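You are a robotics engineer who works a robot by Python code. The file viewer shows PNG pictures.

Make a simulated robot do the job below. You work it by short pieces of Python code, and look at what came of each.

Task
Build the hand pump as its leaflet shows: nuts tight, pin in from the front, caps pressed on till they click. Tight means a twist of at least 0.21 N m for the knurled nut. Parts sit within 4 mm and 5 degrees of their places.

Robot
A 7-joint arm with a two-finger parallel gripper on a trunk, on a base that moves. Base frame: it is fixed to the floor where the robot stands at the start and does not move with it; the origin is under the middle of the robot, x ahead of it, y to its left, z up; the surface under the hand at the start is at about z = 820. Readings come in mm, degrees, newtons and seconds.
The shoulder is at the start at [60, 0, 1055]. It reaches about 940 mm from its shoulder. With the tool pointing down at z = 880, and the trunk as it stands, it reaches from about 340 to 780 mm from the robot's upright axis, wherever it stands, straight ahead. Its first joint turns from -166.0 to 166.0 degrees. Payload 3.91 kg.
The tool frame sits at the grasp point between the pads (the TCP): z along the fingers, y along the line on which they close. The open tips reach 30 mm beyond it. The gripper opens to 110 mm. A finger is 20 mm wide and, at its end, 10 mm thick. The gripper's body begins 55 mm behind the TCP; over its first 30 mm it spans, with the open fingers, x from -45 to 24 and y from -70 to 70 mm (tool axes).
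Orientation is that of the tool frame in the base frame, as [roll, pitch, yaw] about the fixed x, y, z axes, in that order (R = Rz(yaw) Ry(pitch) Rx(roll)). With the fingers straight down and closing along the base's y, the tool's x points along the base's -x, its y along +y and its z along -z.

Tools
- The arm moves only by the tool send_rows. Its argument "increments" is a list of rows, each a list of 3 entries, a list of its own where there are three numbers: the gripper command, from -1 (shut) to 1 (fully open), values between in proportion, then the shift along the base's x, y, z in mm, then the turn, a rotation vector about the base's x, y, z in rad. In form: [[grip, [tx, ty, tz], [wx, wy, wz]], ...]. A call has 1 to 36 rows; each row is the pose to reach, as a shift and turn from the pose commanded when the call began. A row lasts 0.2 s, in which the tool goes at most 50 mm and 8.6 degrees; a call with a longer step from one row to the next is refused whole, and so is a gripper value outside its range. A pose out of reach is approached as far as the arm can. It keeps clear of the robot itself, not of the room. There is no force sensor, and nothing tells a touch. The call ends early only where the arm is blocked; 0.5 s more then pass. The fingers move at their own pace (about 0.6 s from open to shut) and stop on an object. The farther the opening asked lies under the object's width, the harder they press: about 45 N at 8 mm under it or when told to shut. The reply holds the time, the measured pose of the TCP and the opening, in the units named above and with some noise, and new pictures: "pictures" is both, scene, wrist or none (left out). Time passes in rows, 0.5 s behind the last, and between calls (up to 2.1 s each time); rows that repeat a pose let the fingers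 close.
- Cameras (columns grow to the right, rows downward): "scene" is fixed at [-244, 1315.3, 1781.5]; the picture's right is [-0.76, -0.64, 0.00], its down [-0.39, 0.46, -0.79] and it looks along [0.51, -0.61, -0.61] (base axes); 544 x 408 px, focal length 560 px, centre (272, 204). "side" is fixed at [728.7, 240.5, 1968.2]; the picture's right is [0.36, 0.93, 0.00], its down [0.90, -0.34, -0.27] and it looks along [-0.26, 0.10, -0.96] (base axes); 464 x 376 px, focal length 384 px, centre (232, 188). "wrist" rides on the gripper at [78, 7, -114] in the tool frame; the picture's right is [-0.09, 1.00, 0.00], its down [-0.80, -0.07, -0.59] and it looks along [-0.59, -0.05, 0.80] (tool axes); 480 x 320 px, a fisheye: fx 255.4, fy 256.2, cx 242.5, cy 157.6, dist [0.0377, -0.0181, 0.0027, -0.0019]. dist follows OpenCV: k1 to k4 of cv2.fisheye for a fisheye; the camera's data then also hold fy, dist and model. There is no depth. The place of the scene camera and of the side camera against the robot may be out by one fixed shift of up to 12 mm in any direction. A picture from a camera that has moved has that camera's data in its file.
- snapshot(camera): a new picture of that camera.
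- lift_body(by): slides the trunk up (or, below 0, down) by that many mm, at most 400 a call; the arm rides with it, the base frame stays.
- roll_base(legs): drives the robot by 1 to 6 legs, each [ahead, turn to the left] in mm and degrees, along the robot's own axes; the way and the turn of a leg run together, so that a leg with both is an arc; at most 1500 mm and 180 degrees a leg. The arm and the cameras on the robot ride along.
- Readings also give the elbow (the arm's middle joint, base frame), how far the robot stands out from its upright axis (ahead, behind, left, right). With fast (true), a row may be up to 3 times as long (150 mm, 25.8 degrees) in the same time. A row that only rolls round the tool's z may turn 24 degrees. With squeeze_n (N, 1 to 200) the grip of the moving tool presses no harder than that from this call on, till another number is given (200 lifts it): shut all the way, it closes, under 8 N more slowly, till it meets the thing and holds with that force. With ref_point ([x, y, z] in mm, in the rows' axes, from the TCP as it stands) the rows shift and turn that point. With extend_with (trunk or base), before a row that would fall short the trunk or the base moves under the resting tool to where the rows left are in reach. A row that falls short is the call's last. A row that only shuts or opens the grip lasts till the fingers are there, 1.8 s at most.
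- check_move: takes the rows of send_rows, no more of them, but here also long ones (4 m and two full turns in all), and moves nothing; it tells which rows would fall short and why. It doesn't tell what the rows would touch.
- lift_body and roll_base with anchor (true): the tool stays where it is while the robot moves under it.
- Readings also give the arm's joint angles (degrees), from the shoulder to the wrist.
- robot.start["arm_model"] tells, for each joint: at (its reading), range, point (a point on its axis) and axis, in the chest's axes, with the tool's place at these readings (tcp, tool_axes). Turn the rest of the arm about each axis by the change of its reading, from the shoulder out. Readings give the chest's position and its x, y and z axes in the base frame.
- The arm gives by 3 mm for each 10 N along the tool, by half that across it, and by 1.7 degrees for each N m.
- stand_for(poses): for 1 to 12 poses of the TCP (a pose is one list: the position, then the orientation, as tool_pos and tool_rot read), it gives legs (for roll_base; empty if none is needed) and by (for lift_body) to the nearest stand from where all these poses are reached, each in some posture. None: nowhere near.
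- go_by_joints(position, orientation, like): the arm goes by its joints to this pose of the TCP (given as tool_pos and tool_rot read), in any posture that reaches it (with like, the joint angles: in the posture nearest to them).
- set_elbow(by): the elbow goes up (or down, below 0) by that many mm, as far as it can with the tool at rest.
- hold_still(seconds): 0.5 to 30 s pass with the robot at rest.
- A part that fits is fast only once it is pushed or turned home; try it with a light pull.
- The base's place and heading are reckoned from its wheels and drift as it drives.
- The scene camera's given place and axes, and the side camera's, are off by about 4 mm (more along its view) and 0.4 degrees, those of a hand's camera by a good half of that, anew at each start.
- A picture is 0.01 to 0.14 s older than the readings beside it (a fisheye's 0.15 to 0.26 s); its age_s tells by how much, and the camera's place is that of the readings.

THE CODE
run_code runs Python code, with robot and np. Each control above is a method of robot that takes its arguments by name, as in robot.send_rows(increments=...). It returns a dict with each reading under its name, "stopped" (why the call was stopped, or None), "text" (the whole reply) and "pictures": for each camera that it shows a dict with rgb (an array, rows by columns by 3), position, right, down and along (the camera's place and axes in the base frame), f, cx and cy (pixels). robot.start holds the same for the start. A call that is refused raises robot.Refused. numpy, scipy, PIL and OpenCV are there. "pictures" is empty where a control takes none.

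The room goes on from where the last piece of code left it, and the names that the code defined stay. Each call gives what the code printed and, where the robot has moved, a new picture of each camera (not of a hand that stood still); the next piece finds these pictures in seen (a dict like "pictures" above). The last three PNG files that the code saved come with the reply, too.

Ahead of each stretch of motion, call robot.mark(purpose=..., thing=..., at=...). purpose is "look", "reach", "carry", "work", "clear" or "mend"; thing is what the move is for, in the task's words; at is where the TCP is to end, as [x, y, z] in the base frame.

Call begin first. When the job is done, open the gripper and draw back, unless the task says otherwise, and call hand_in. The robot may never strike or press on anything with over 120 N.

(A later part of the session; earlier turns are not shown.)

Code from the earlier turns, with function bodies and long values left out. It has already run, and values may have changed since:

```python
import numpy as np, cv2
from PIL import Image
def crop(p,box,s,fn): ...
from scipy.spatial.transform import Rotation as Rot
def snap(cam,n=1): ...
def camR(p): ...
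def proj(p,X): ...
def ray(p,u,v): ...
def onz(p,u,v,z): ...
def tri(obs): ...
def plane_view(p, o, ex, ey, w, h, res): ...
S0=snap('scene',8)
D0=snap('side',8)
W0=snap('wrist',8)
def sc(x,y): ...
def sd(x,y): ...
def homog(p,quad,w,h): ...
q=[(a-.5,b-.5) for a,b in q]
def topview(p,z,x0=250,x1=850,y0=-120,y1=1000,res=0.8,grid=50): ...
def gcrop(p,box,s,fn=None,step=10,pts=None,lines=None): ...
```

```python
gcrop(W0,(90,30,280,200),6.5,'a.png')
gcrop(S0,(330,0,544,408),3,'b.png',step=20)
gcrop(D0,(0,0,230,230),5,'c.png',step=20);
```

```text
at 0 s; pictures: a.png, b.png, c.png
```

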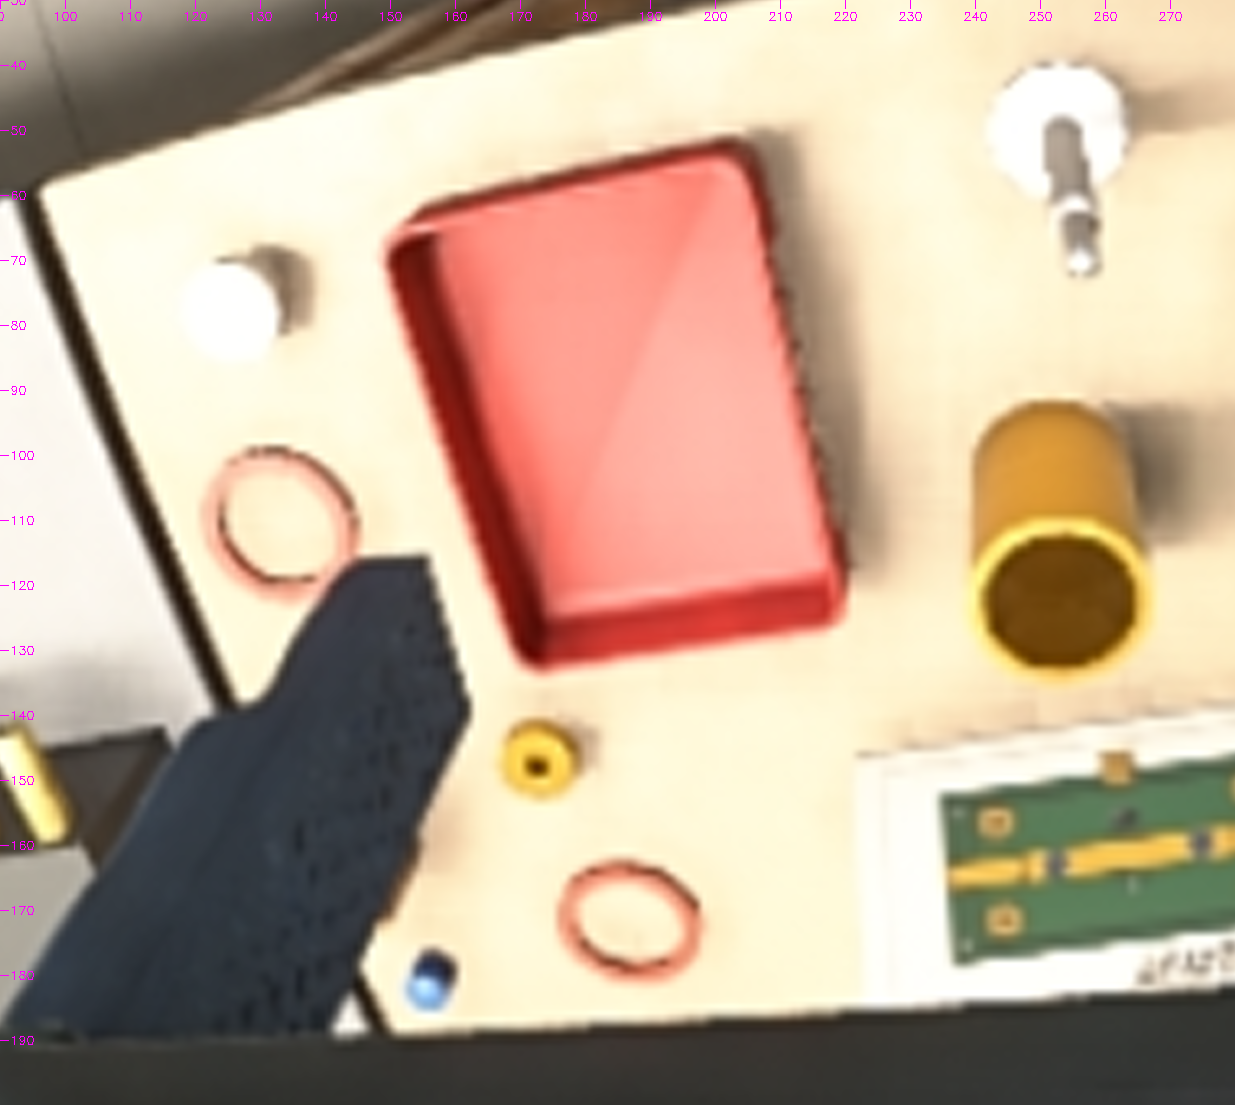

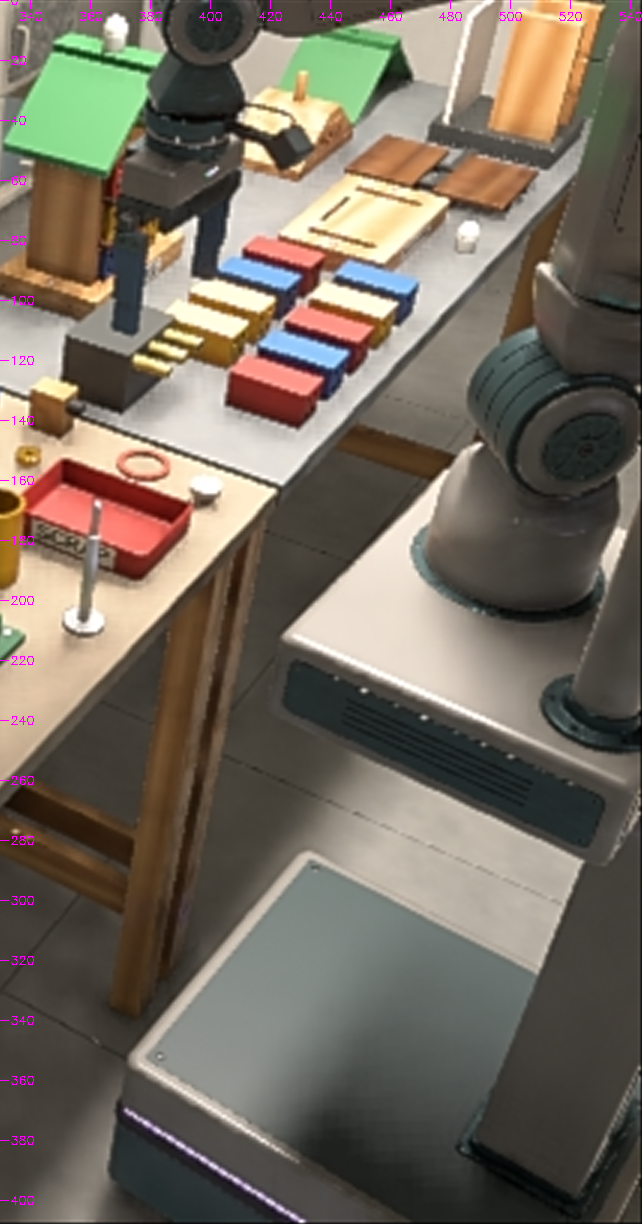

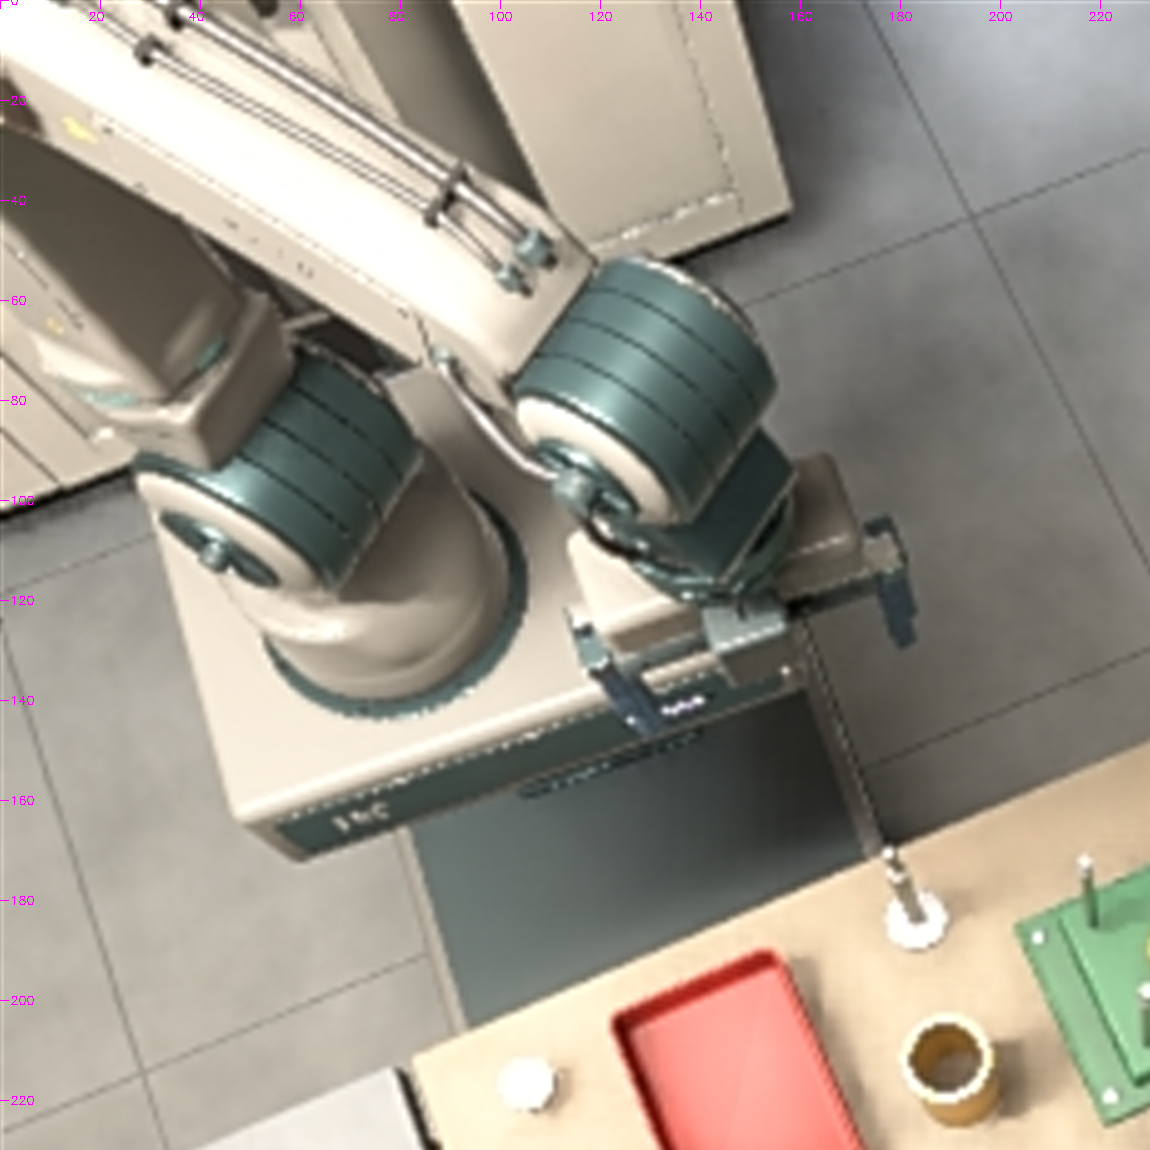

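```python
from scipy.optimize import least_squares
CR={'sa':('S',225,115,7),'sb':('S',85,195,6),'d1':('D',170,130,8),'db':('D',285,85,6.5),'d2':('D',80,180,7),'wa':('W0',230,20,5.5),'w2':('W0',90,30,6.5)}
raw={
'scrFL':dict(sa=(365,1040),d1=(892,199),wa=(984,231)),'scrBL':dict(sa=(121,913),d1=(1019,443)),'scrFR':dict(sa=(751,668),d1=(300,458),wa=(331,270)),'scrBR':dict(d1=(416,714),wa=(347,548)),
'seatL':dict(sa=(360,774),d1=(803,357),wa=(862,419)),'seatR':dict(sa=(530,622),d1=(537,475)),
'sbFL':dict(sa=(378,908),d1=(858,235),wa=(962,300)),'sbBL':dict(sa=(198,820),d1=(953,413),wa=(936,501)),'sbFR':dict(sa=(680,630),d1=(388,440),wa=(442,335)),'sbBR':dict(sa=(507,553),d1=(477,630),wa=(449,548)),
'stFL':dict(sa=(383,640),d1=(893,116),wa=(1151,440)),'stBL':dict(sa=(190,556),d1=(995,316),wa=(1097,662)),'stFR':dict(sa=(701,368),d1=(375,336)),'stBR':dict(sa=(513,298),d1=(474,540)),
'nut1':dict(sb=(1139,573),db=(74,307),wa=(1148,115)),'nut2':dict(sb=(752,936),db=(461,157)),'nut3':dict(sb=(267,273),db=(628,969),wa=(1096,873)),'nut4':dict(sa=(802,252),d2=(430,601),w2=(538,765)),
'phFR':dict(sb=(973,539),db=(170,407),wa=(1161,270)),'phBR':dict(sb=(837,437),db=(226,555),wa=(1108,444)),'phFL':dict(sb=(572,822),db=(543,303)),'phBL':dict(sb=(438,701),db=(604,450)),'phR':dict(sb=(821,543),db=(281,457),wa=(1203,371)),'phL':dict(sb=(598,695),db=(491,399)),
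'lvR':dict(sb=(451,281),db=(481,864),wa=(1083,791)),'lvL':dict(sb=(256,430),db=(684,767),wa=(1241,761)),
'ring1':dict(sa=(1068,279),d2=(210,448),w2=(281,524)),'ring2':dict(sa=(638,221),d2=(530,777),w2=(630,920)),
'vR':dict(sa=(1217,324),d2=(177,257),w2=(230,312)),'vL':dict(sb=(135,381),db=(770,876),wa=(1214,845)),
'cR':dict(sa=(733,364),d2=(766,220),w2=(1060,600)),'cL':dict(sb=(422,349),db=(602,607),wa=(1320,720)),
'ptR':dict(sa=(963,368),d1=(61,324),w2=(1081,262)),'ptL':dict(sb=(565,123),db=(464,663),wa=(1243,820)),
'pbR':dict(sa=(929,640),d1=(106,430),w2=(1059,130)),'pbL':dict(sb=(596,365),db=(381,738),wa=(1093,650)),
'capL':dict(sb=(917,758),db=(302,231),wa=(1350,155)),'capR':dict(sa=(716,108),d2=(336,895),w2=(428,991)),
'cupL':dict(sb=(262,652),db=(724,549)),'pinhead':dict(sa=(915,145),d2=(235,645)),
}
OBS={n:{CR[c][0]:(CR[c][1]+u/CR[c][3],CR[c][2]+v/CR[c][3]) for c,(u,v) in o.items()} for n,o in raw.items()}
CAM0={'S':S0,'D':D0,'W0':W0}
def adj(p,d):
    q=dict(p); R=camR(p)@Rot.from_rotvec(d[3:6]).as_matrix().T
    q['position']=p['position']+d[:3]; q['right'],q['down'],q['along']=R; return q
names=list(OBS)
X0=np.array([tri([(CAM0[c],*uv) for c,uv in OBS[n].items()])[0] for n in names])
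def unpack(x):
    sh=x[18:21]
    return {'S':adj(S0,x[0:6]+np.r_[sh,0,0,0]),'D':adj(D0,x[6:12]+np.r_[sh,0,0,0]),'W0':adj(W0,x[12:18])},x[21:].reshape(-1,3)
def res(x):
    C,X=unpack(x); r=[]
    for i,n in enumerate(names):
        for c,uv in OBS[n].items(): r+=list((proj(C[c],X[i])-uv)/0.35)
    a=np.radians(.4)
    r+=list(x[:21]/np.r_[4,4,4,a,a,a,4,4,4,a,a,a,2,2,2,a*.6,a*.6,a*.6,7,7,7])
    g=lambda n:X[names.index(n)]
    for grp in (['scrFL','scrBL','scrFR','scrBR'],['nut1','nut2','nut3','nut4'],['phFR','phBR','phFL','phBL','phR','phL'],['vR','vL'],['cR','cL'],['ring1','ring2'],['pbR','pbL'],['ptR','ptL'],['stFL','stBL','stFR','stBR'],['sbFL','sbBL','sbFR','sbBR'],['seatL','seatR'],['lvR','lvL'],['capL','capR']):
        z=np.array([g(n)[2] for n in grp]); r+=list((z-z.mean())/0.3)
    for k in ['FL','BL','FR','BR']: r+=list((g('st'+k)-g('sb'+k))[:2]/0.4)
    for k in 'LR': r+=list((g('pt'+k)-g('pb'+k))[:2]/0.4)
    return np.array(r)
sol=least_squares(res,np.r_[np.zeros(21),X0.ravel()],loss='soft_l1',x_scale='jac')
C,X=unpack(sol.x); np.set_printoptions(suppress=True,precision=2,linewidth=160)
print(sol.x[:3],np.degrees(sol.x[3:6]),sol.x[6:9],np.degrees(sol.x[9:12]),sol.x[12:15],np.degrees(sol.x[15:18]),sol.x[18:21])
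PT={n:X[i] for i,n in enumerate(names)}
for n in names: print(n,PT[n].round(1),[ (proj(C[c],PT[n])-uv).round(1).tolist() for c,uv in OBS[n].items()])
Sc,Dc=C['S'],C['D']
print('cupR',onz(Dc,80+561/7,180+1019/7,PT['cupL'][2]))
print('chest FL top',tri([(Sc,330+283/3,637/3),(Dc,150,120)])[0], onz(Sc,330+283/3,637/3,890),onz(Dc,232/5,810/5,890))
for z in (200,250,300): print('base corners',z,onz(Sc,330+128/3,1060/3,z),onz(Sc,330+305/3,850/3,z))
```

```text
[-0.91 -0.81 -1.45] [ 0.32  0.32 -0.34] [-0.1   2.44  1.7 ] [ 0.1   0.2  -0.26] [ 0.25 -0.33 -0.05] [-0.05 -0.09  0.02] [-3.33  4.78  0.61]
scrFL [372.8 553.5 829.5] [[0.0, 0.0], [0.4, -0.0], [-0.2, -0.1]]
scrBL [482.5 558.8 829.4] [[-0.0, -0.2], [0.0, -0.1]]
scrFR [388.9 297.3 829.5] [[0.1, 0.0], [0.2, 0.1], [-0.1, -0.0]]
scrBR [498.4 303.4 829.4] [[0.0, -0.1], [-0.0, 0.1]]
seatL [432.1 484.5 873.3] [[0.1, 0.1], [-0.0, -0.0], [0.0, 0.1]]
seatR [439.4 374.9 873.3] [[0.1, 0.0], [0.1, 0.1]]
sbFL [390.3 525.2 862. ] [[0.1, -0.2], [-0.3, -0.2], [-0.4, 0.1]]
sbBL [469.9 530.6 862.1] [[-0.1, -0.2], [-0.2, 0.0], [-0.6, -0.5]]
sbFR [402.4 328.9 862. ] [[0.0, -0.4], [-0.1, -0.3], [-0.1, -0.1]]
sbBR [482.5 334.4 862.1] [[-0.3, -0.1], [0.0, -0.5], [-0.2, -0.1]]
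stFL [390.3 524.9 979.3] [[-0.1, 0.2], [0.0, -0.1], [0.4, 0.1]]
stBL [469.8 530.3 979.2] [[0.1, 0.1], [0.6, -0.4], [0.2, 0.9]]
stFR [402.3 328.8 979.4] [[-0.3, 0.5], [0.1, 0.3]]
stBR [482.4 334.4 979.4] [[0.2, 0.3], [0.2, 0.8]]
nut1 [319.5 626.8 830.9] [[0.0, 0.0], [0.0, 0.3], [0.1, -0.1]]
nut2 [313.6 842.7 830.9] [[0.1, 0.0], [0.1, 0.1]]
nut3 [712.4 731.2 830.9] [[0.1, 0.3], [-0.1, 0.1], [0.1, 0.4]]
nut4 [544.   35.8 830.9] [[0.1, -0.4], [0.2, -0.0], [-0.0, -0.0]]
phFR [383.3 651.4 827.3] [[-0.1, -0.1], [0.2, 0.0], [-0.1, -0.2]]
phBR [462.8 644.4 827.3] [[0.0, -0.1], [-0.0, 0.1], [0.1, -0.1]]
phFL [399.8 846.8 827.4] [[0.1, 0.1], [0.1, 0.2]]
phBL [479.9 839.8 827.3] [[0.0, -0.0], [0.1, -0.0]]
phR [426.9 690.8 827.3] [[0.1, -0.1], [0.1, 0.1], [0.1, -0.1]]
phL [436.3 800.  827.4] [[0.1, 0.1], [0.1, 0.1]]
lvR [644.4 688.  837.6] [[-0.1, -0.2], [0.1, 0.0], [-0.0, -0.3]]
lvL [636.3 797.5 837.6] [[-0.1, -0.2], [0.1, -0.3], [-0.4, -0.2]]
ring1 [447.1 -35.5 819.5] [[0.2, 0.1], [-0.0, 0.1], [0.1, 0.0]]
ring2 [624.7  49.6 819.5] [[-0.0, 0.1], [-0.3, -0.1], [0.1, 0.2]]
vR [367.1 -22.2 836.4] [[-0.0, -0.0], [-0.1, 0.1], [0.1, -0.1]]
vL [697.  810.4 836.3] [[0.0, -0.0], [-0.0, -0.1], [0.0, 0.1]]
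cR [458.3 220.2 902. ] [[-0.2, -0.0], [-0.4, 0.0], [0.1, -0.1]]
cL [562.4 764.8 902. ] [[-0.3, -0.1], [-0.3, -0.0], [0.0, -0.1]]
ptR [349.3 230.3 952.1] [[-0.0, 0.2], [0.0, 0.1], [0.0, -0.1]]
ptL [571.4 675.1 952. ] [[-0.1, 0.1], [-0.1, -0.1], [0.3, 0.2]]
pbR [349.3 230.4 823.4] [[0.2, -0.1], [0.0, 0.1], [0.1, 0.0]]
pbL [571.4 675.2 823.4] [[-0.0, -0.0], [-0.3, 0.1], [-0.0, 0.0]]
capL [321.5 749.9 833.6] [[0.1, 0.0], [0.1, -0.3], [-0.1, 0.3]]
capR [642.1 -35.  833.6] [[-0.0, 0.3], [-0.2, 0.0], [0.1, 0.1]]
cupL [546.5 868.  830.7] [[-0.1, -0.0], [-0.2, -0.1]]
pinhead [535.8 -39.8 853.3] [[0.0, -0.0], [0.0, 0.0]]
cupR [719.84  34.92 830.67]
chest FL top [155.22 211.21 895.65] [164.73 218.86 890.  ] [ 159.94 -127.41  890.  ]
base corners 200 [253.94 177.26 200.  ] [ 253.23 -252.92  200.  ]
base corners 250 [238.05 213.39 250.  ] [ 237.37 -203.19  250.  ]
base corners 300 [222.17 249.51 300.  ] [ 221.5  -153.46  300.  ]
at 0 s; pictures: none, as the robot has not moved
```

```python
AM=robot.start['arm_model']
def fk(q,full=False):
    T=np.eye(4); pts=[]
    for i in range(7):
        a=np.array(AM['axis'][i],float);a/=np.linalg.norm(a);p=np.array(AM['point'][i],float)
        pts.append(T[:3,:3]@p+T[:3,3])
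        R=Rot.from_rotvec(a*np.radians(q[i]-AM['at'][i])).as_matrix()
        M=np.eye(4);M[:3,:3]=R;M[:3,3]=p-R@p;T=T@M
    P=T[:3,:3]@np.array(AM['tcp'])+T[:3,3]; R=T[:3,:3]@np.array(AM['tool_axes']).T
    return (P,R,np.array(pts)) if full else (P,R)
print(fk([0]*7,True))
poses=[[720,35,851,180,0,180],[642,-35,851,180,0,180],[697,810,855,180,0,180],[712,731,851,180,0,180],[546,868,851,180,0,180],[320,627,851,180,0,180],[349,230,940,180,0,180],[355,425,1025,180,0,180],[390,525,995,180,0,180],[402,329,995,180,0,180],[432,484,890,180,0,90],[436,430,1090,180,0,180]]
for ps in (poses,[[p[:3],p[3:]] for p in poses]):
    try:
        r=robot.stand_for(poses=ps); print(r['text']); break
    except Exception as e: print(e)
def Rdown(yaw): return Rot.from_euler('xyz',[180,0,yaw],degrees=True).as_matrix()
cur=np.array(robot.start['tool_pos'])
for rr,z in [(700,850),(715,850),(725,850),(735,850),(280,850),(260,850),(280,940),(250,1025),(230,1025),(250,1100)]:
    tgt=np.array([60+rr,0,z])
    r=robot.check_move(increments=[[1,list(map(float,tgt-cur)),[0,0,0]]]); print(rr,z,r['text'])
```

```text
(array([ 60.  ,  -0.14, 935.14]), array([[ 1.,  0., -0.],
       [-0.,  1.,  0.],
       [ 0., -0.,  1.]]), array([[  60.  ,   -0.1 , -159.9 ],
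       [  60.01,   -0.1 ,    0.1 ],
       [  59.94,   -0.15,  114.06],
       [  97.77,   -0.18,  380.12],
       [  60.03,   -0.14,  492.12],
       [  60.03,   -0.21,  730.14],
       [  60.02,   -0.22,  800.14]]))
legs: [[0.0, 59.0], [437.3, 0.0], [0.0, -89.0]]
by: -200.0
700 850 every row is in reach
715 850 every row is in reach
725 850 every row is in reach
735 850 every row is in reach
280 850 would fall short: row 1 (row 1: joint 4 at its end (1 is at the shoulder); short by 37.0 mm and 0.0 degrees; the last pose is in reach with the trunk moved by -50.0 mm; with extend_with the robot looks for a place from which the rows are in reach)
260 850 would fall short: row 1 (row 1: joint 4 at its end (1 is at the shoulder); short by 112.0 mm and 0.0 degrees; the last pose is in reach with the trunk moved by -150.0 mm; with extend_with the robot looks for a place from which the rows are in reach)
280 940 every row is in reach
250 1025 every row is in reach
230 1025 every row is in reach
250 1100 every row is in reach
at 0 s; pictures: scene, wrist, side
```

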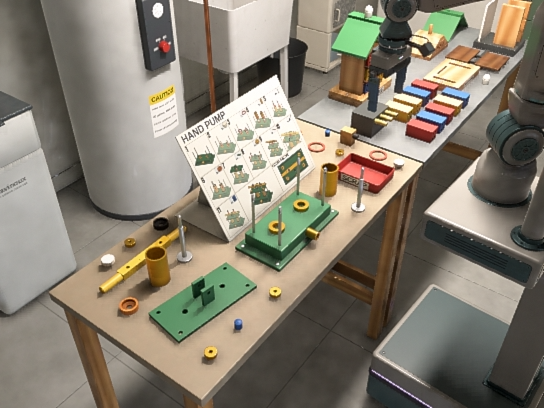

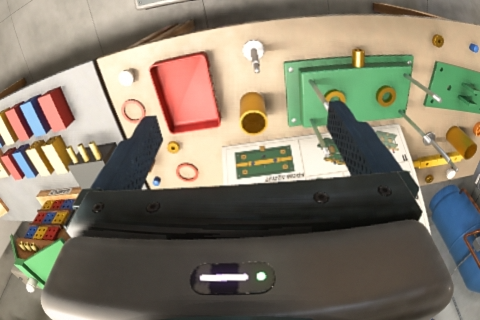

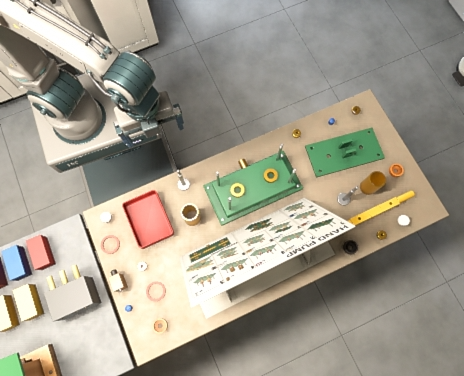

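```python
print('leg',onz(Sc,330+110/3,1008/3,0),onz(Sc,330+135/3,1018/3,0),onz(Sc,330+172/3,975/3,0))
print('cabinet',onz(Dc,158,43,0),onz(Dc,0,103,0),onz(Dc,118,52,0))
print('table corners',onz(Dc,80+18/7,180+212/7,817),onz(Dc,285+548/6.5,85+25/6.5,817),onz(Dc,285+1063/6.5,85+843/6.5,817))
LF=[tri([(Sc,*(np.array(sc(*a))-.42)),(Dc,*(np.array(sd(*b))-.36))]) for a,b in [((92,460),(1000,512)),((697,88),(422,795)),((933,645),(388,612)),((415,1092),(822,412))]]
print(LF); LF=np.array([l[0] for l in LF])
Image.fromarray(topview(Dc,0,x0=-1000,x1=600,y0=-700,y1=1500,res=2,grid=100)).save('a.png')
```

```text
leg [380.14 -23.66   0.  ] [346.03 -30.71   0.  ] [ 345.83 -124.8     0.  ]
cabinet [-807.86  364.44    0.  ] [-750.93 -599.38    0.  ] [-833.75  123.29    0.  ]
table corners [316.17 -86.02 817.  ] [256.16 925.68 817.  ] [732.45 956.25 817.  ]
[(array([ 675.37,  575.93, 1081.75]), [array([-0.3, -0.1]), array([-0.3, -0.1])]), (array([ 707.38,  155.8 , 1082.6 ]), [array([-0.1, -0. ]), array([-0.2, -0.1])]), (array([553.26, 151.89, 824.84]), [array([ 0.2, -0. ]), array([0.1, 0.1])]), (array([524.28, 565.17, 822.26]), [array([-0.1,  0. ]), array([-0.1, -0. ])])]
at 0 s; pictures: a.png
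```

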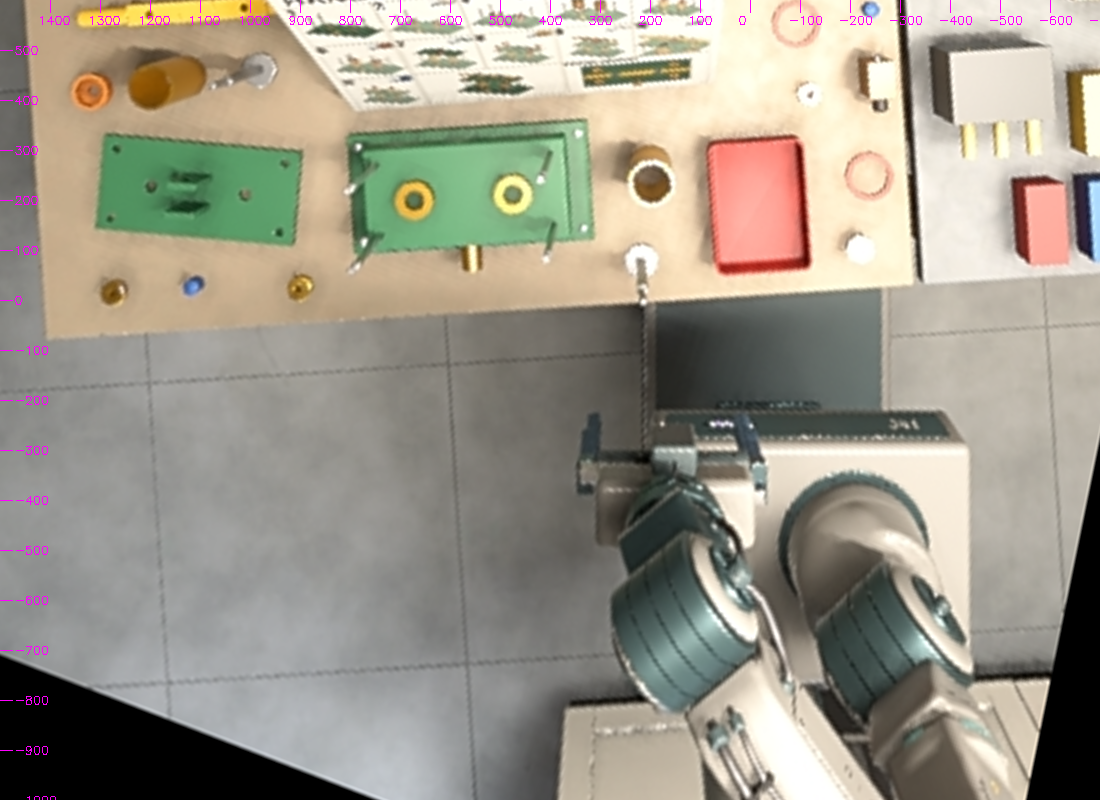

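```python
robot.mark(purpose='reach',thing='white valve (stand in front of the pump)',at=[365,625,1182])
r=robot.roll_base(legs=[[-30,86.4],[392,0],[60,-86.4]])
print(r['text'])
```

```text
t: 9.9
tool_pos: [347.3, 625.0, 1181.6]
tool_rot: [179.9, 0.0, -179.4]
gripper_width: 109.9
joint angles: [-43.9, -7.4, -4.0, 111.6, -0.5, 75.8, 40.1]
elbow: [85.2, 399.0, 1436.6]
trunk travel left (down, up): [-500.0, 110.0]
robot x, y, heading: [26.4, 407.2, 0.5]
stands out: [375.0, 259.0, 284.0, 258.0]
chest position: [28.1, 406.7, 1054.5]
chest axes: [[1.0, 0.009, 0.0002], [-0.009, 1.0, -0.0002], [-0.0002, 0.0002, 1.0]]
at 10 s; pictures: scene, wrist, side
```

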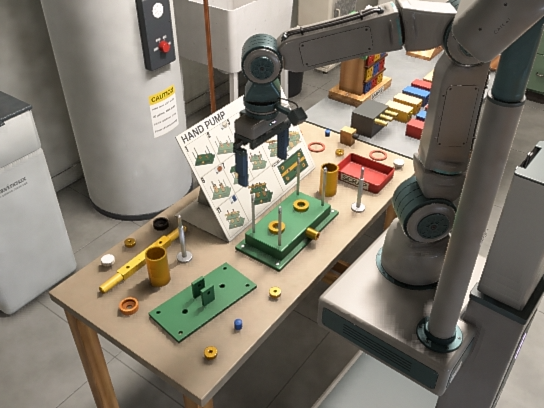

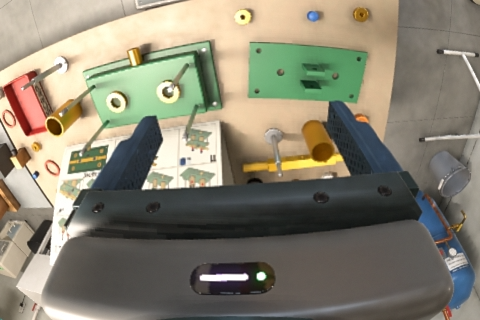

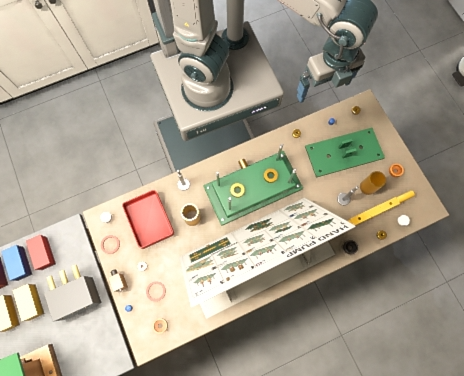

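```python
W1=snap('wrist',8)
gcrop(W1,(0,0,240,200),5.5,'a.png',pts=list(PT.values()))
gcrop(W1,(200,0,400,200),5.5,'b.png',pts=list(PT.values()));
```

```text
at 10 s; pictures: a.png, b.png
```

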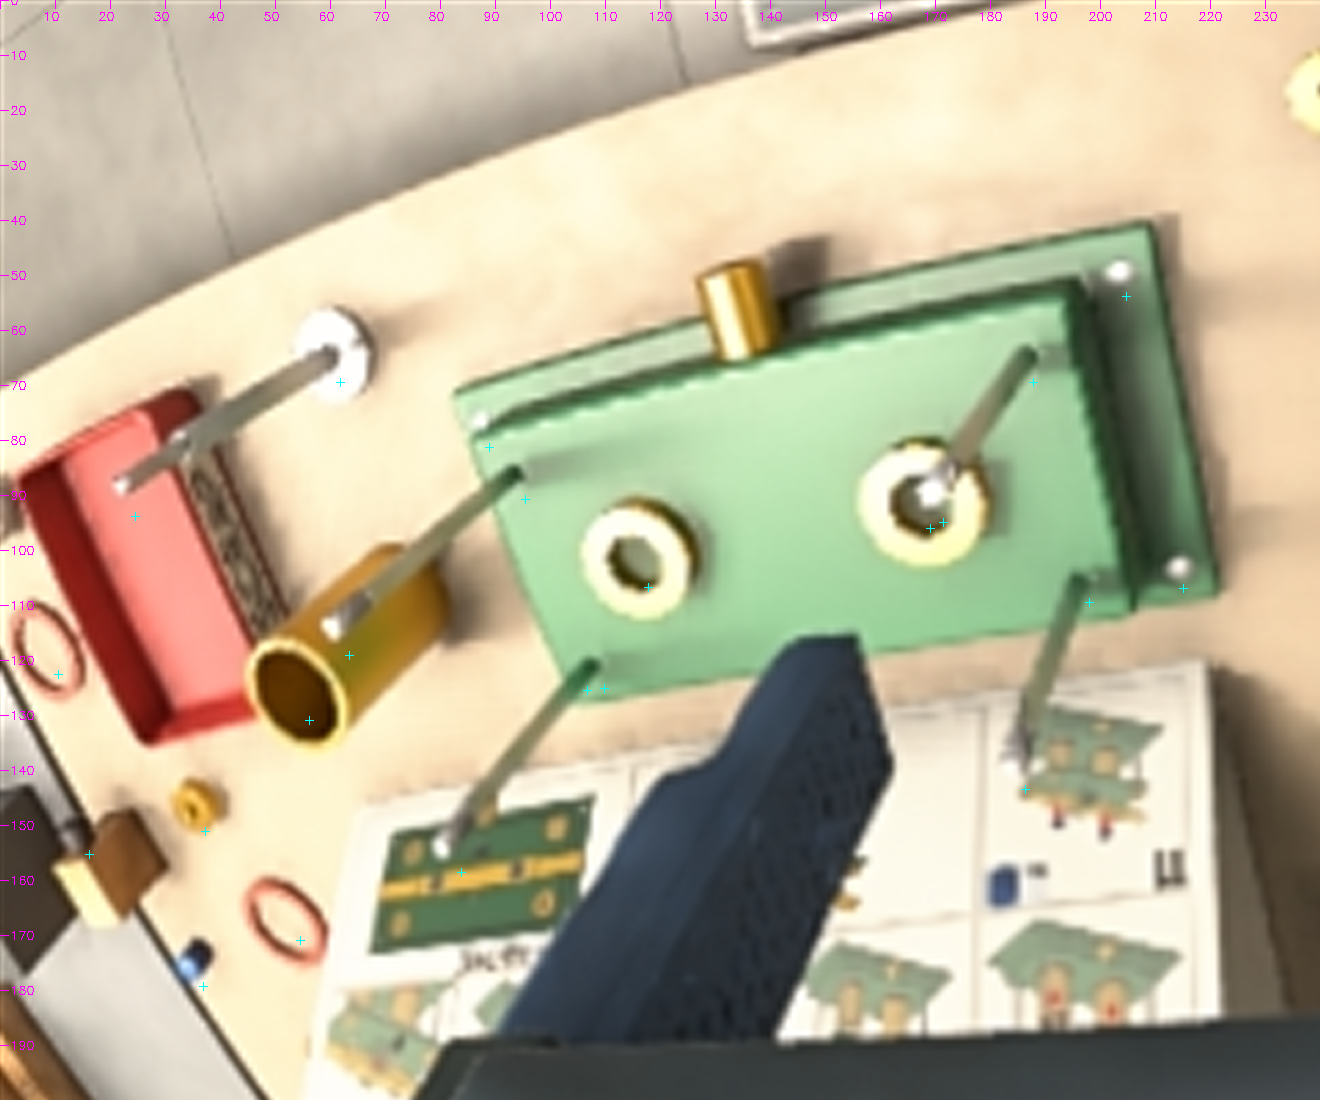

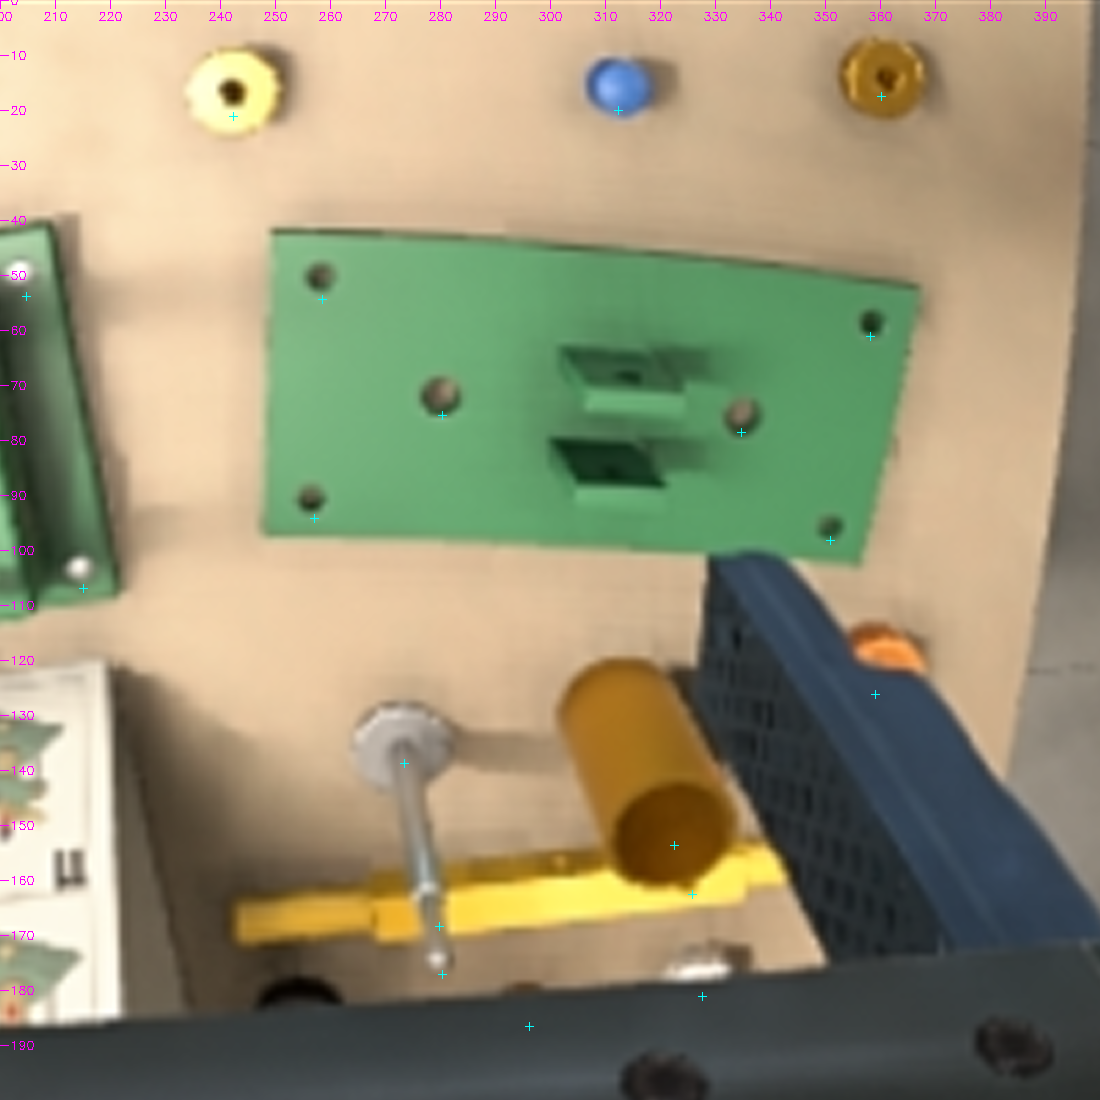

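```python
o1a={'scrFL':(1118,270),'scrBL':(1179,567),'scrFR':(481,419),'seatL':(923,505),'seatR':(636,562),'sbFL':(1026,357),'sbBL':(1081,584),'sbFR':(514,474),'sbBR':(591,665),'stFL':(932,488),'stFR':(333,627),'stBR':(443,846),'pbR':(331,355),'ptR':(122,486),'cR':(296,693),'nut4':(192,806),'ring2':(287,920),'ring1':(48,650)}
o1b={'nut1':(233,93),'capL':(620,88),'nut2':(886,79),'phFR':(320,277),'phBR':(311,498),'phR':(440,396),'phL':(742,415),'phFL':(872,324),'phBL':(830,528),'pbL':(403,748),'ptL':(437,960),'cL':(673,835)}
for n,(u,v) in o1a.items(): OBS[n]['W1']=(u/5.5,v/5.5)
for n,(u,v) in o1b.items(): OBS[n]['W1']=(200+u/5.5,v/5.5)
def rig(X,d):
    c=np.array([430,430,0.]); return (X-c)@Rot.from_euler('z',d[2]).as_matrix().T+c+[d[0],d[1],0]
nn=[n for n in names if 'W1' in OBS[n]]
f=lambda d:np.concatenate([proj(W1,rig(PT[n],d))-OBS[n]['W1'] for n in nn])
s=least_squares(f,[0,0,0]); print(s.x[:2],np.degrees(s.x[2]),np.sqrt(np.mean(s.fun**2)))
PT['cupR']=np.array([719.8,34.9,830.7])
rr=robot.hold_still if False else None
for n in ['cupR','vL','nut3','capR','nut1','ptR']:
    p=rig(PT[n],s.x); print(n,p,np.hypot(p[0]-88,p[1]-407.3))
cur=np.array(r['tool_pos'])
for n in ['cupR','vL']:
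    p=rig(PT[n],s.x); rows=[[1,list(map(float,np.array([450,p[1],1000])-cur)),[0,0,0]]]+[[1,list(map(float,np.array([p[0],p[1],z])-cur)),[0,0,0]] for z in (930,849)]
    print(robot.check_move(increments=rows)['text'])
```

```text
[-9.54 -0.69] -0.5563663397948758 0.34114732155042315
cupR [706.41  31.41 830.7 ] 723.6909336627232
vL [691.12 807.08 836.33] 723.588348868128
nut3 [705.74 727.76 830.93] 695.9142925524653
capR [628.02 -37.73 833.61] 699.766905643575
nut1 [311.9  627.14 830.94] 313.78658026926325
ptR [337.87 230.43 952.14] 306.1357663665383
every row is in reach
every row is in reach
at 10 s; pictures: scene, wrist, side
```

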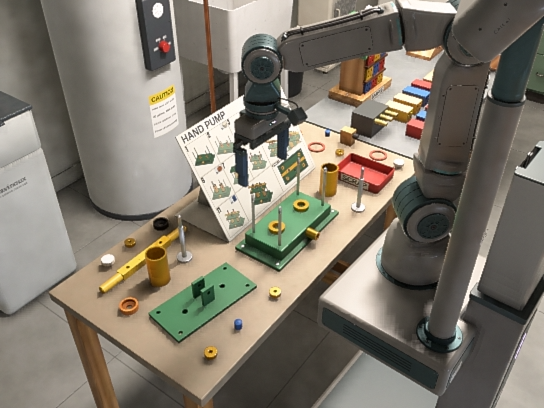

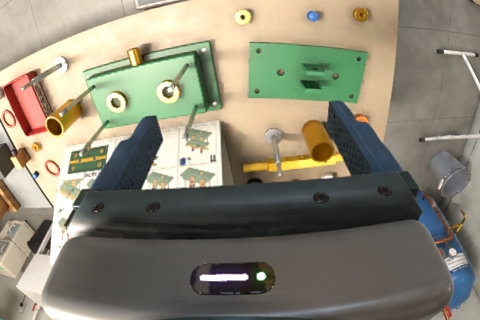

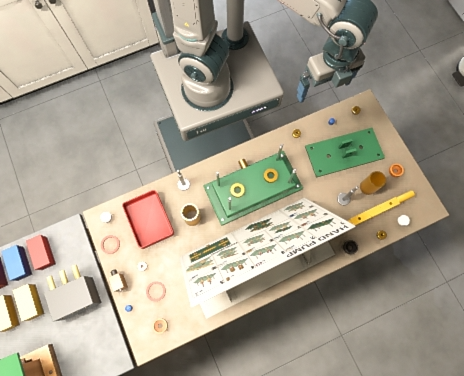

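```python
dRig=s.x.copy()
PW={n:rig(p,dRig) for n,p in PT.items()}
def rigcam(p,d):
    q=dict(p);R=Rot.from_euler('z',d[2]).as_matrix();q['position']=rig(p['position'],d)
    for k in('right','down','along'): q[k]=R@p[k]
    return q
Sw,Dw=rigcam(Sc,dRig),rigcam(Dc,dRig); LFw=rig(LF,dRig)
def snap(cam,n=6):
    acc=[];ps=[]
    for i in range(n):
        p=robot.snapshot(camera=cam)['pictures'][cam]; acc.append(p['rgb'].astype(float)); ps.append(np.r_[p['position'],p['right'],p['down'],p['along']])
    p=dict(p); p['rgb']=np.clip(np.mean(acc,0)+.5,0,255).astype(np.uint8); ps=np.array(ps); m=ps.mean(0)
    U,_,Vt=np.linalg.svd(m[3:].reshape(3,3)); R=U@Vt
    p['position']=m[:3]; p['right'],p['down'],p['along']=R; p['sd']=ps.std(0)
    if cam!='wrist':
        ref=Sw if cam=='scene' else Dw
        for k in('position','right','down','along'): p[k]=ref[k]
    return p
w=snap('wrist',10); print(w['position'],w['sd']*[1,1,1,*[57.3]*9])
def Rof(r): return Rot.from_euler('xyz',r['tool_rot'],degrees=True).as_matrix()
class St: pass
st=St(); st.P=np.array(r['tool_pos'],float); st.R=Rof(r); st.w=110.; st.last=r
def yaw_of(R): return np.degrees(np.arctan2(R[1,0],R[0,0]))%360
st.yaw=yaw_of(st.R)
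def plan(wps,v=46,wmax=8.0,blend=60,vend=None,ease=True):
    """wps: list of (pos,yaw or None). returns list of (P,yaw,frac)"""
    pts=[np.r_[st.P,st.yaw]]
    for p,y in wps: pts.append(np.r_[np.asarray(p,float),np.nan if y is None else y])
    pts=np.array(pts); d=np.r_[0,np.cumsum(np.linalg.norm(np.diff(pts[:,:3],axis=0),axis=1)+1e-6)]
    ok=~np.isnan(pts[:,3]); pts[:,3]=np.interp(d,d[ok],pts[ok,3])
    bl=np.broadcast_to(blend,(max(len(pts)-2,1),)) if np.ndim(blend)==0 else blend
    dense=[pts[0]]
    def line(a,b):
        for t in np.linspace(0,1,40)[1:]: dense.append(a+(b-a)*t)
    for i in range(1,len(pts)-1):
        a,b,c=pts[i-1],pts[i],pts[i+1]; la=d[i]-d[i-1]; lc=d[i+1]-d[i]
        ra=min(bl[i-1],la*(0.5 if i>1 else .9)); rc=min(bl[i-1],lc*(0.5 if i<len(pts)-2 else .9))
        p0=b+(a-b)*ra/la; p2=b+(c-b)*rc/lc; line(dense[-1],p0)
        for t in np.linspace(0,1,30)[1:]: dense.append((1-t)**2*p0+2*t*(1-t)*b+t*t*p2)
    line(dense[-1],pts[-1]); dense=np.array(dense); dd=np.diff(dense,axis=0)
    cost=np.r_[0,np.cumsum(np.maximum(np.linalg.norm(dd[:,:3],axis=1)/v,np.abs(dd[:,3])/wmax)+1e-9)]; T=cost[-1]
    n=max(1,int(np.ceil(T)))
    while True:
        wts=np.ones(n)
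        if ease and n>=3: wts[0]=.55; wts[-1]=.35; wts[-2]=min(wts[-2],.75)
        if T/wts.sum()<=1: break
        n+=1
    cs=np.cumsum(wts)/wts.sum()*T
    return np.array([[np.interp(c,cost,dense[:,k]) for k in range(4)] for c in cs])
def send(path,widths,tilt=None,check=False,quiet=False,**kw):
    """path: n x (x,y,z,yaw); widths: n openings in mm"""
    out=None
    for i0 in range(0,len(path),36):
        rows=[]
        for k in range(i0,min(i0+36,len(path))):
            R=Rdown(path[k][3])
            if tilt is not None: R=Rot.from_rotvec(tilt[k]).as_matrix()@R
            rows.append([float(np.clip(widths[k]/55-1,-1,1)),[float(a) for a in path[k][:3]-st.P],[float(a) for a in Rot.from_matrix(R@st.R.T).as_rotvec()]])
        if check: print(robot.check_move(increments=rows)['text']); return
        out=robot.send_rows(increments=rows,**kw); st.last=out
        st.P=np.array(path[k][:3],float); st.R=R; st.yaw=path[k][3]; st.w=widths[k]
        if out['stopped']: print('STOPPED',out['stopped'],'\n',out['text']); break
    if not quiet: rep()
    return out
def rep():
    o=st.last; e=np.degrees(Rot.from_matrix(Rof(o)@st.R.T).as_rotvec())
    print('t',o['t'],'tcp',o['tool_pos'],'err',(np.array(o['tool_pos'])-st.P).round(1),'roterr',e.round(1),'yaw',round(st.yaw,1),'w',o['gripper_width'],'q',o['joint angles'],'chest z',o['chest position'][2])
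def go(wps,w=None,wat=(0,.7),check=False,v=46,blend=60,wmax=8.0,hold=0,**kw):
    path=plan(wps,v=v,blend=blend,wmax=wmax); n=len(path)
    if w is None: ws=[st.w]*n
    else: ws=[w if (k+1)/n>wat[0] else st.w for k in range(n)]
    if hold: path=np.r_[path,[path[-1]]*hold]; ws=ws+[ws[-1]]*hold
    return send(path,ws,check=check,**kw)
vL=PW['vL']; print(vL)
wp=[([560,790,1040],None),([vL[0],vL[1],915],100)]
go(wp,w=62,check=True)
robot.mark(purpose='reach',thing='white valve',at=[float(vL[0]),float(vL[1]),915])
go(wp,w=62,blend=100)
W2=snap('wrist'); crop(W2,(0,0,480,240),3,'a.png')
```

```text
[ 269.6  631.2 1296.8] [0. 0. 0. 0. 0. 0. 0. 0. 0. 0. 0. 0.]
[691.12 807.08 836.33]
every row is in reach
t 12.8 tcp [689.0, 808.0, 916.4] err [-2.1  0.9  1.4] roterr [ 0.3  0.1 -0.1] yaw 100.0 w 61.9 q [-36.1, 71.3, -12.9, 28.9, 12.6, 80.5, 110.4] chest z 1054.6
at 13 s; pictures: scene, wrist, side, a.png
```

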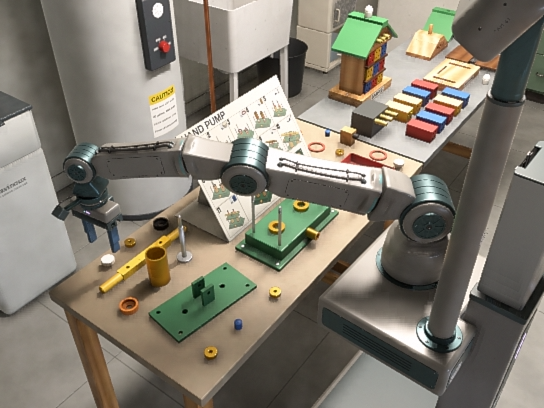

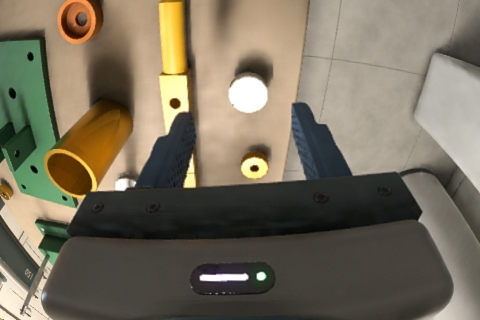

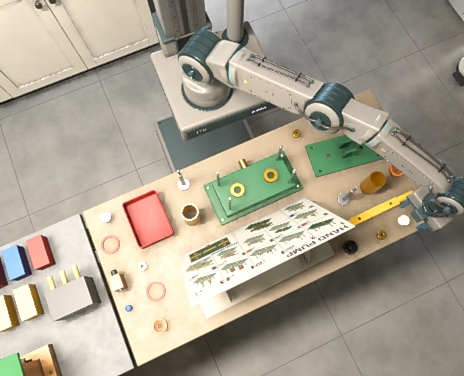

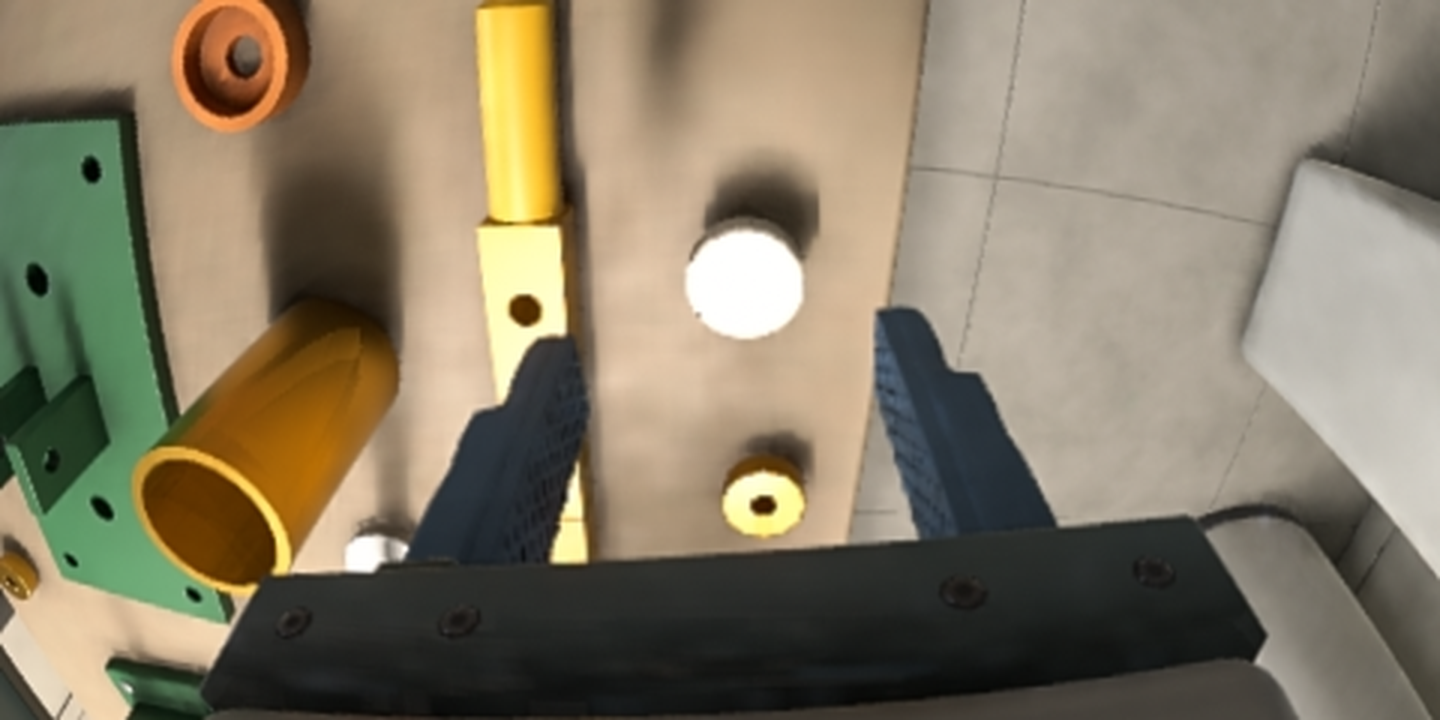

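```python
print(W2['position'],seen['wrist']['position'])
r0=robot.snapshot(camera='wrist'); print(r0['text']); print(r0['pictures']['wrist']['position'],r0['pictures']['wrist']['age_s'])
L=[]
for i in range(3):
    h=robot.hold_still(seconds=0.5); p=robot.snapshot(camera='wrist')['pictures']['wrist']
    Rt=Rof(h); print(h['t'],h['tool_pos'],h['tool_rot'],h['gripper_width'],h['joint angles'],h['chest position'],p['position'],(Rt.T@(p['position']-h['tool_pos'])),(camR(p)@Rt).round(4).ravel())
W2=snap('wrist')
gcrop(W2,(200,50,300,190),8,'a.png',pts=[PW['vL'],PW['nut3']])
gcrop(W2,(0,0,200,200),6,'b.png',pts=list(PW.values()));
```

```text
[ 684.1  885.5 1029.9] [ 684.1  885.5 1029.9]
taken
[ 684.1  885.5 1029.9] 0.236
13.3 [689.6, 809.5, 915.1] [180.0, -0.3, 100.0] 61.9 [-36.1, 71.2, -12.9, 29.1, 12.6, 80.4, 110.3] [28.4, 406.9, 1054.5] [ 683.6  886.5 1029.5] [  77.47    7.46 -114.  ] [-0.09  1.    0.   -0.8  -0.07 -0.6  -0.59 -0.05  0.8 ]
13.8 [689.6, 809.4, 915.1] [180.0, -0.3, 100.0] 61.9 [-36.1, 71.2, -12.9, 29.1, 12.6, 80.4, 110.3] [28.4, 406.8, 1054.5] [ 683.5  886.4 1029.5] [  77.49    7.36 -114.  ] [-0.09  1.    0.   -0.8  -0.07 -0.6  -0.59 -0.05  0.8 ]
14.3 [689.6, 809.4, 915.1] [180.0, -0.3, 100.0] 61.9 [-36.1, 71.2, -12.9, 29.1, 12.6, 80.4, 110.3] [28.4, 406.8, 1054.5] [ 683.6  886.4 1029.5] [  77.47    7.46 -114.  ] [-0.09  1.    0.   -0.8  -0.07 -0.6  -0.59 -0.05  0.8 ]
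at 14 s; pictures: scene, wrist, side, a.png, b.png
```

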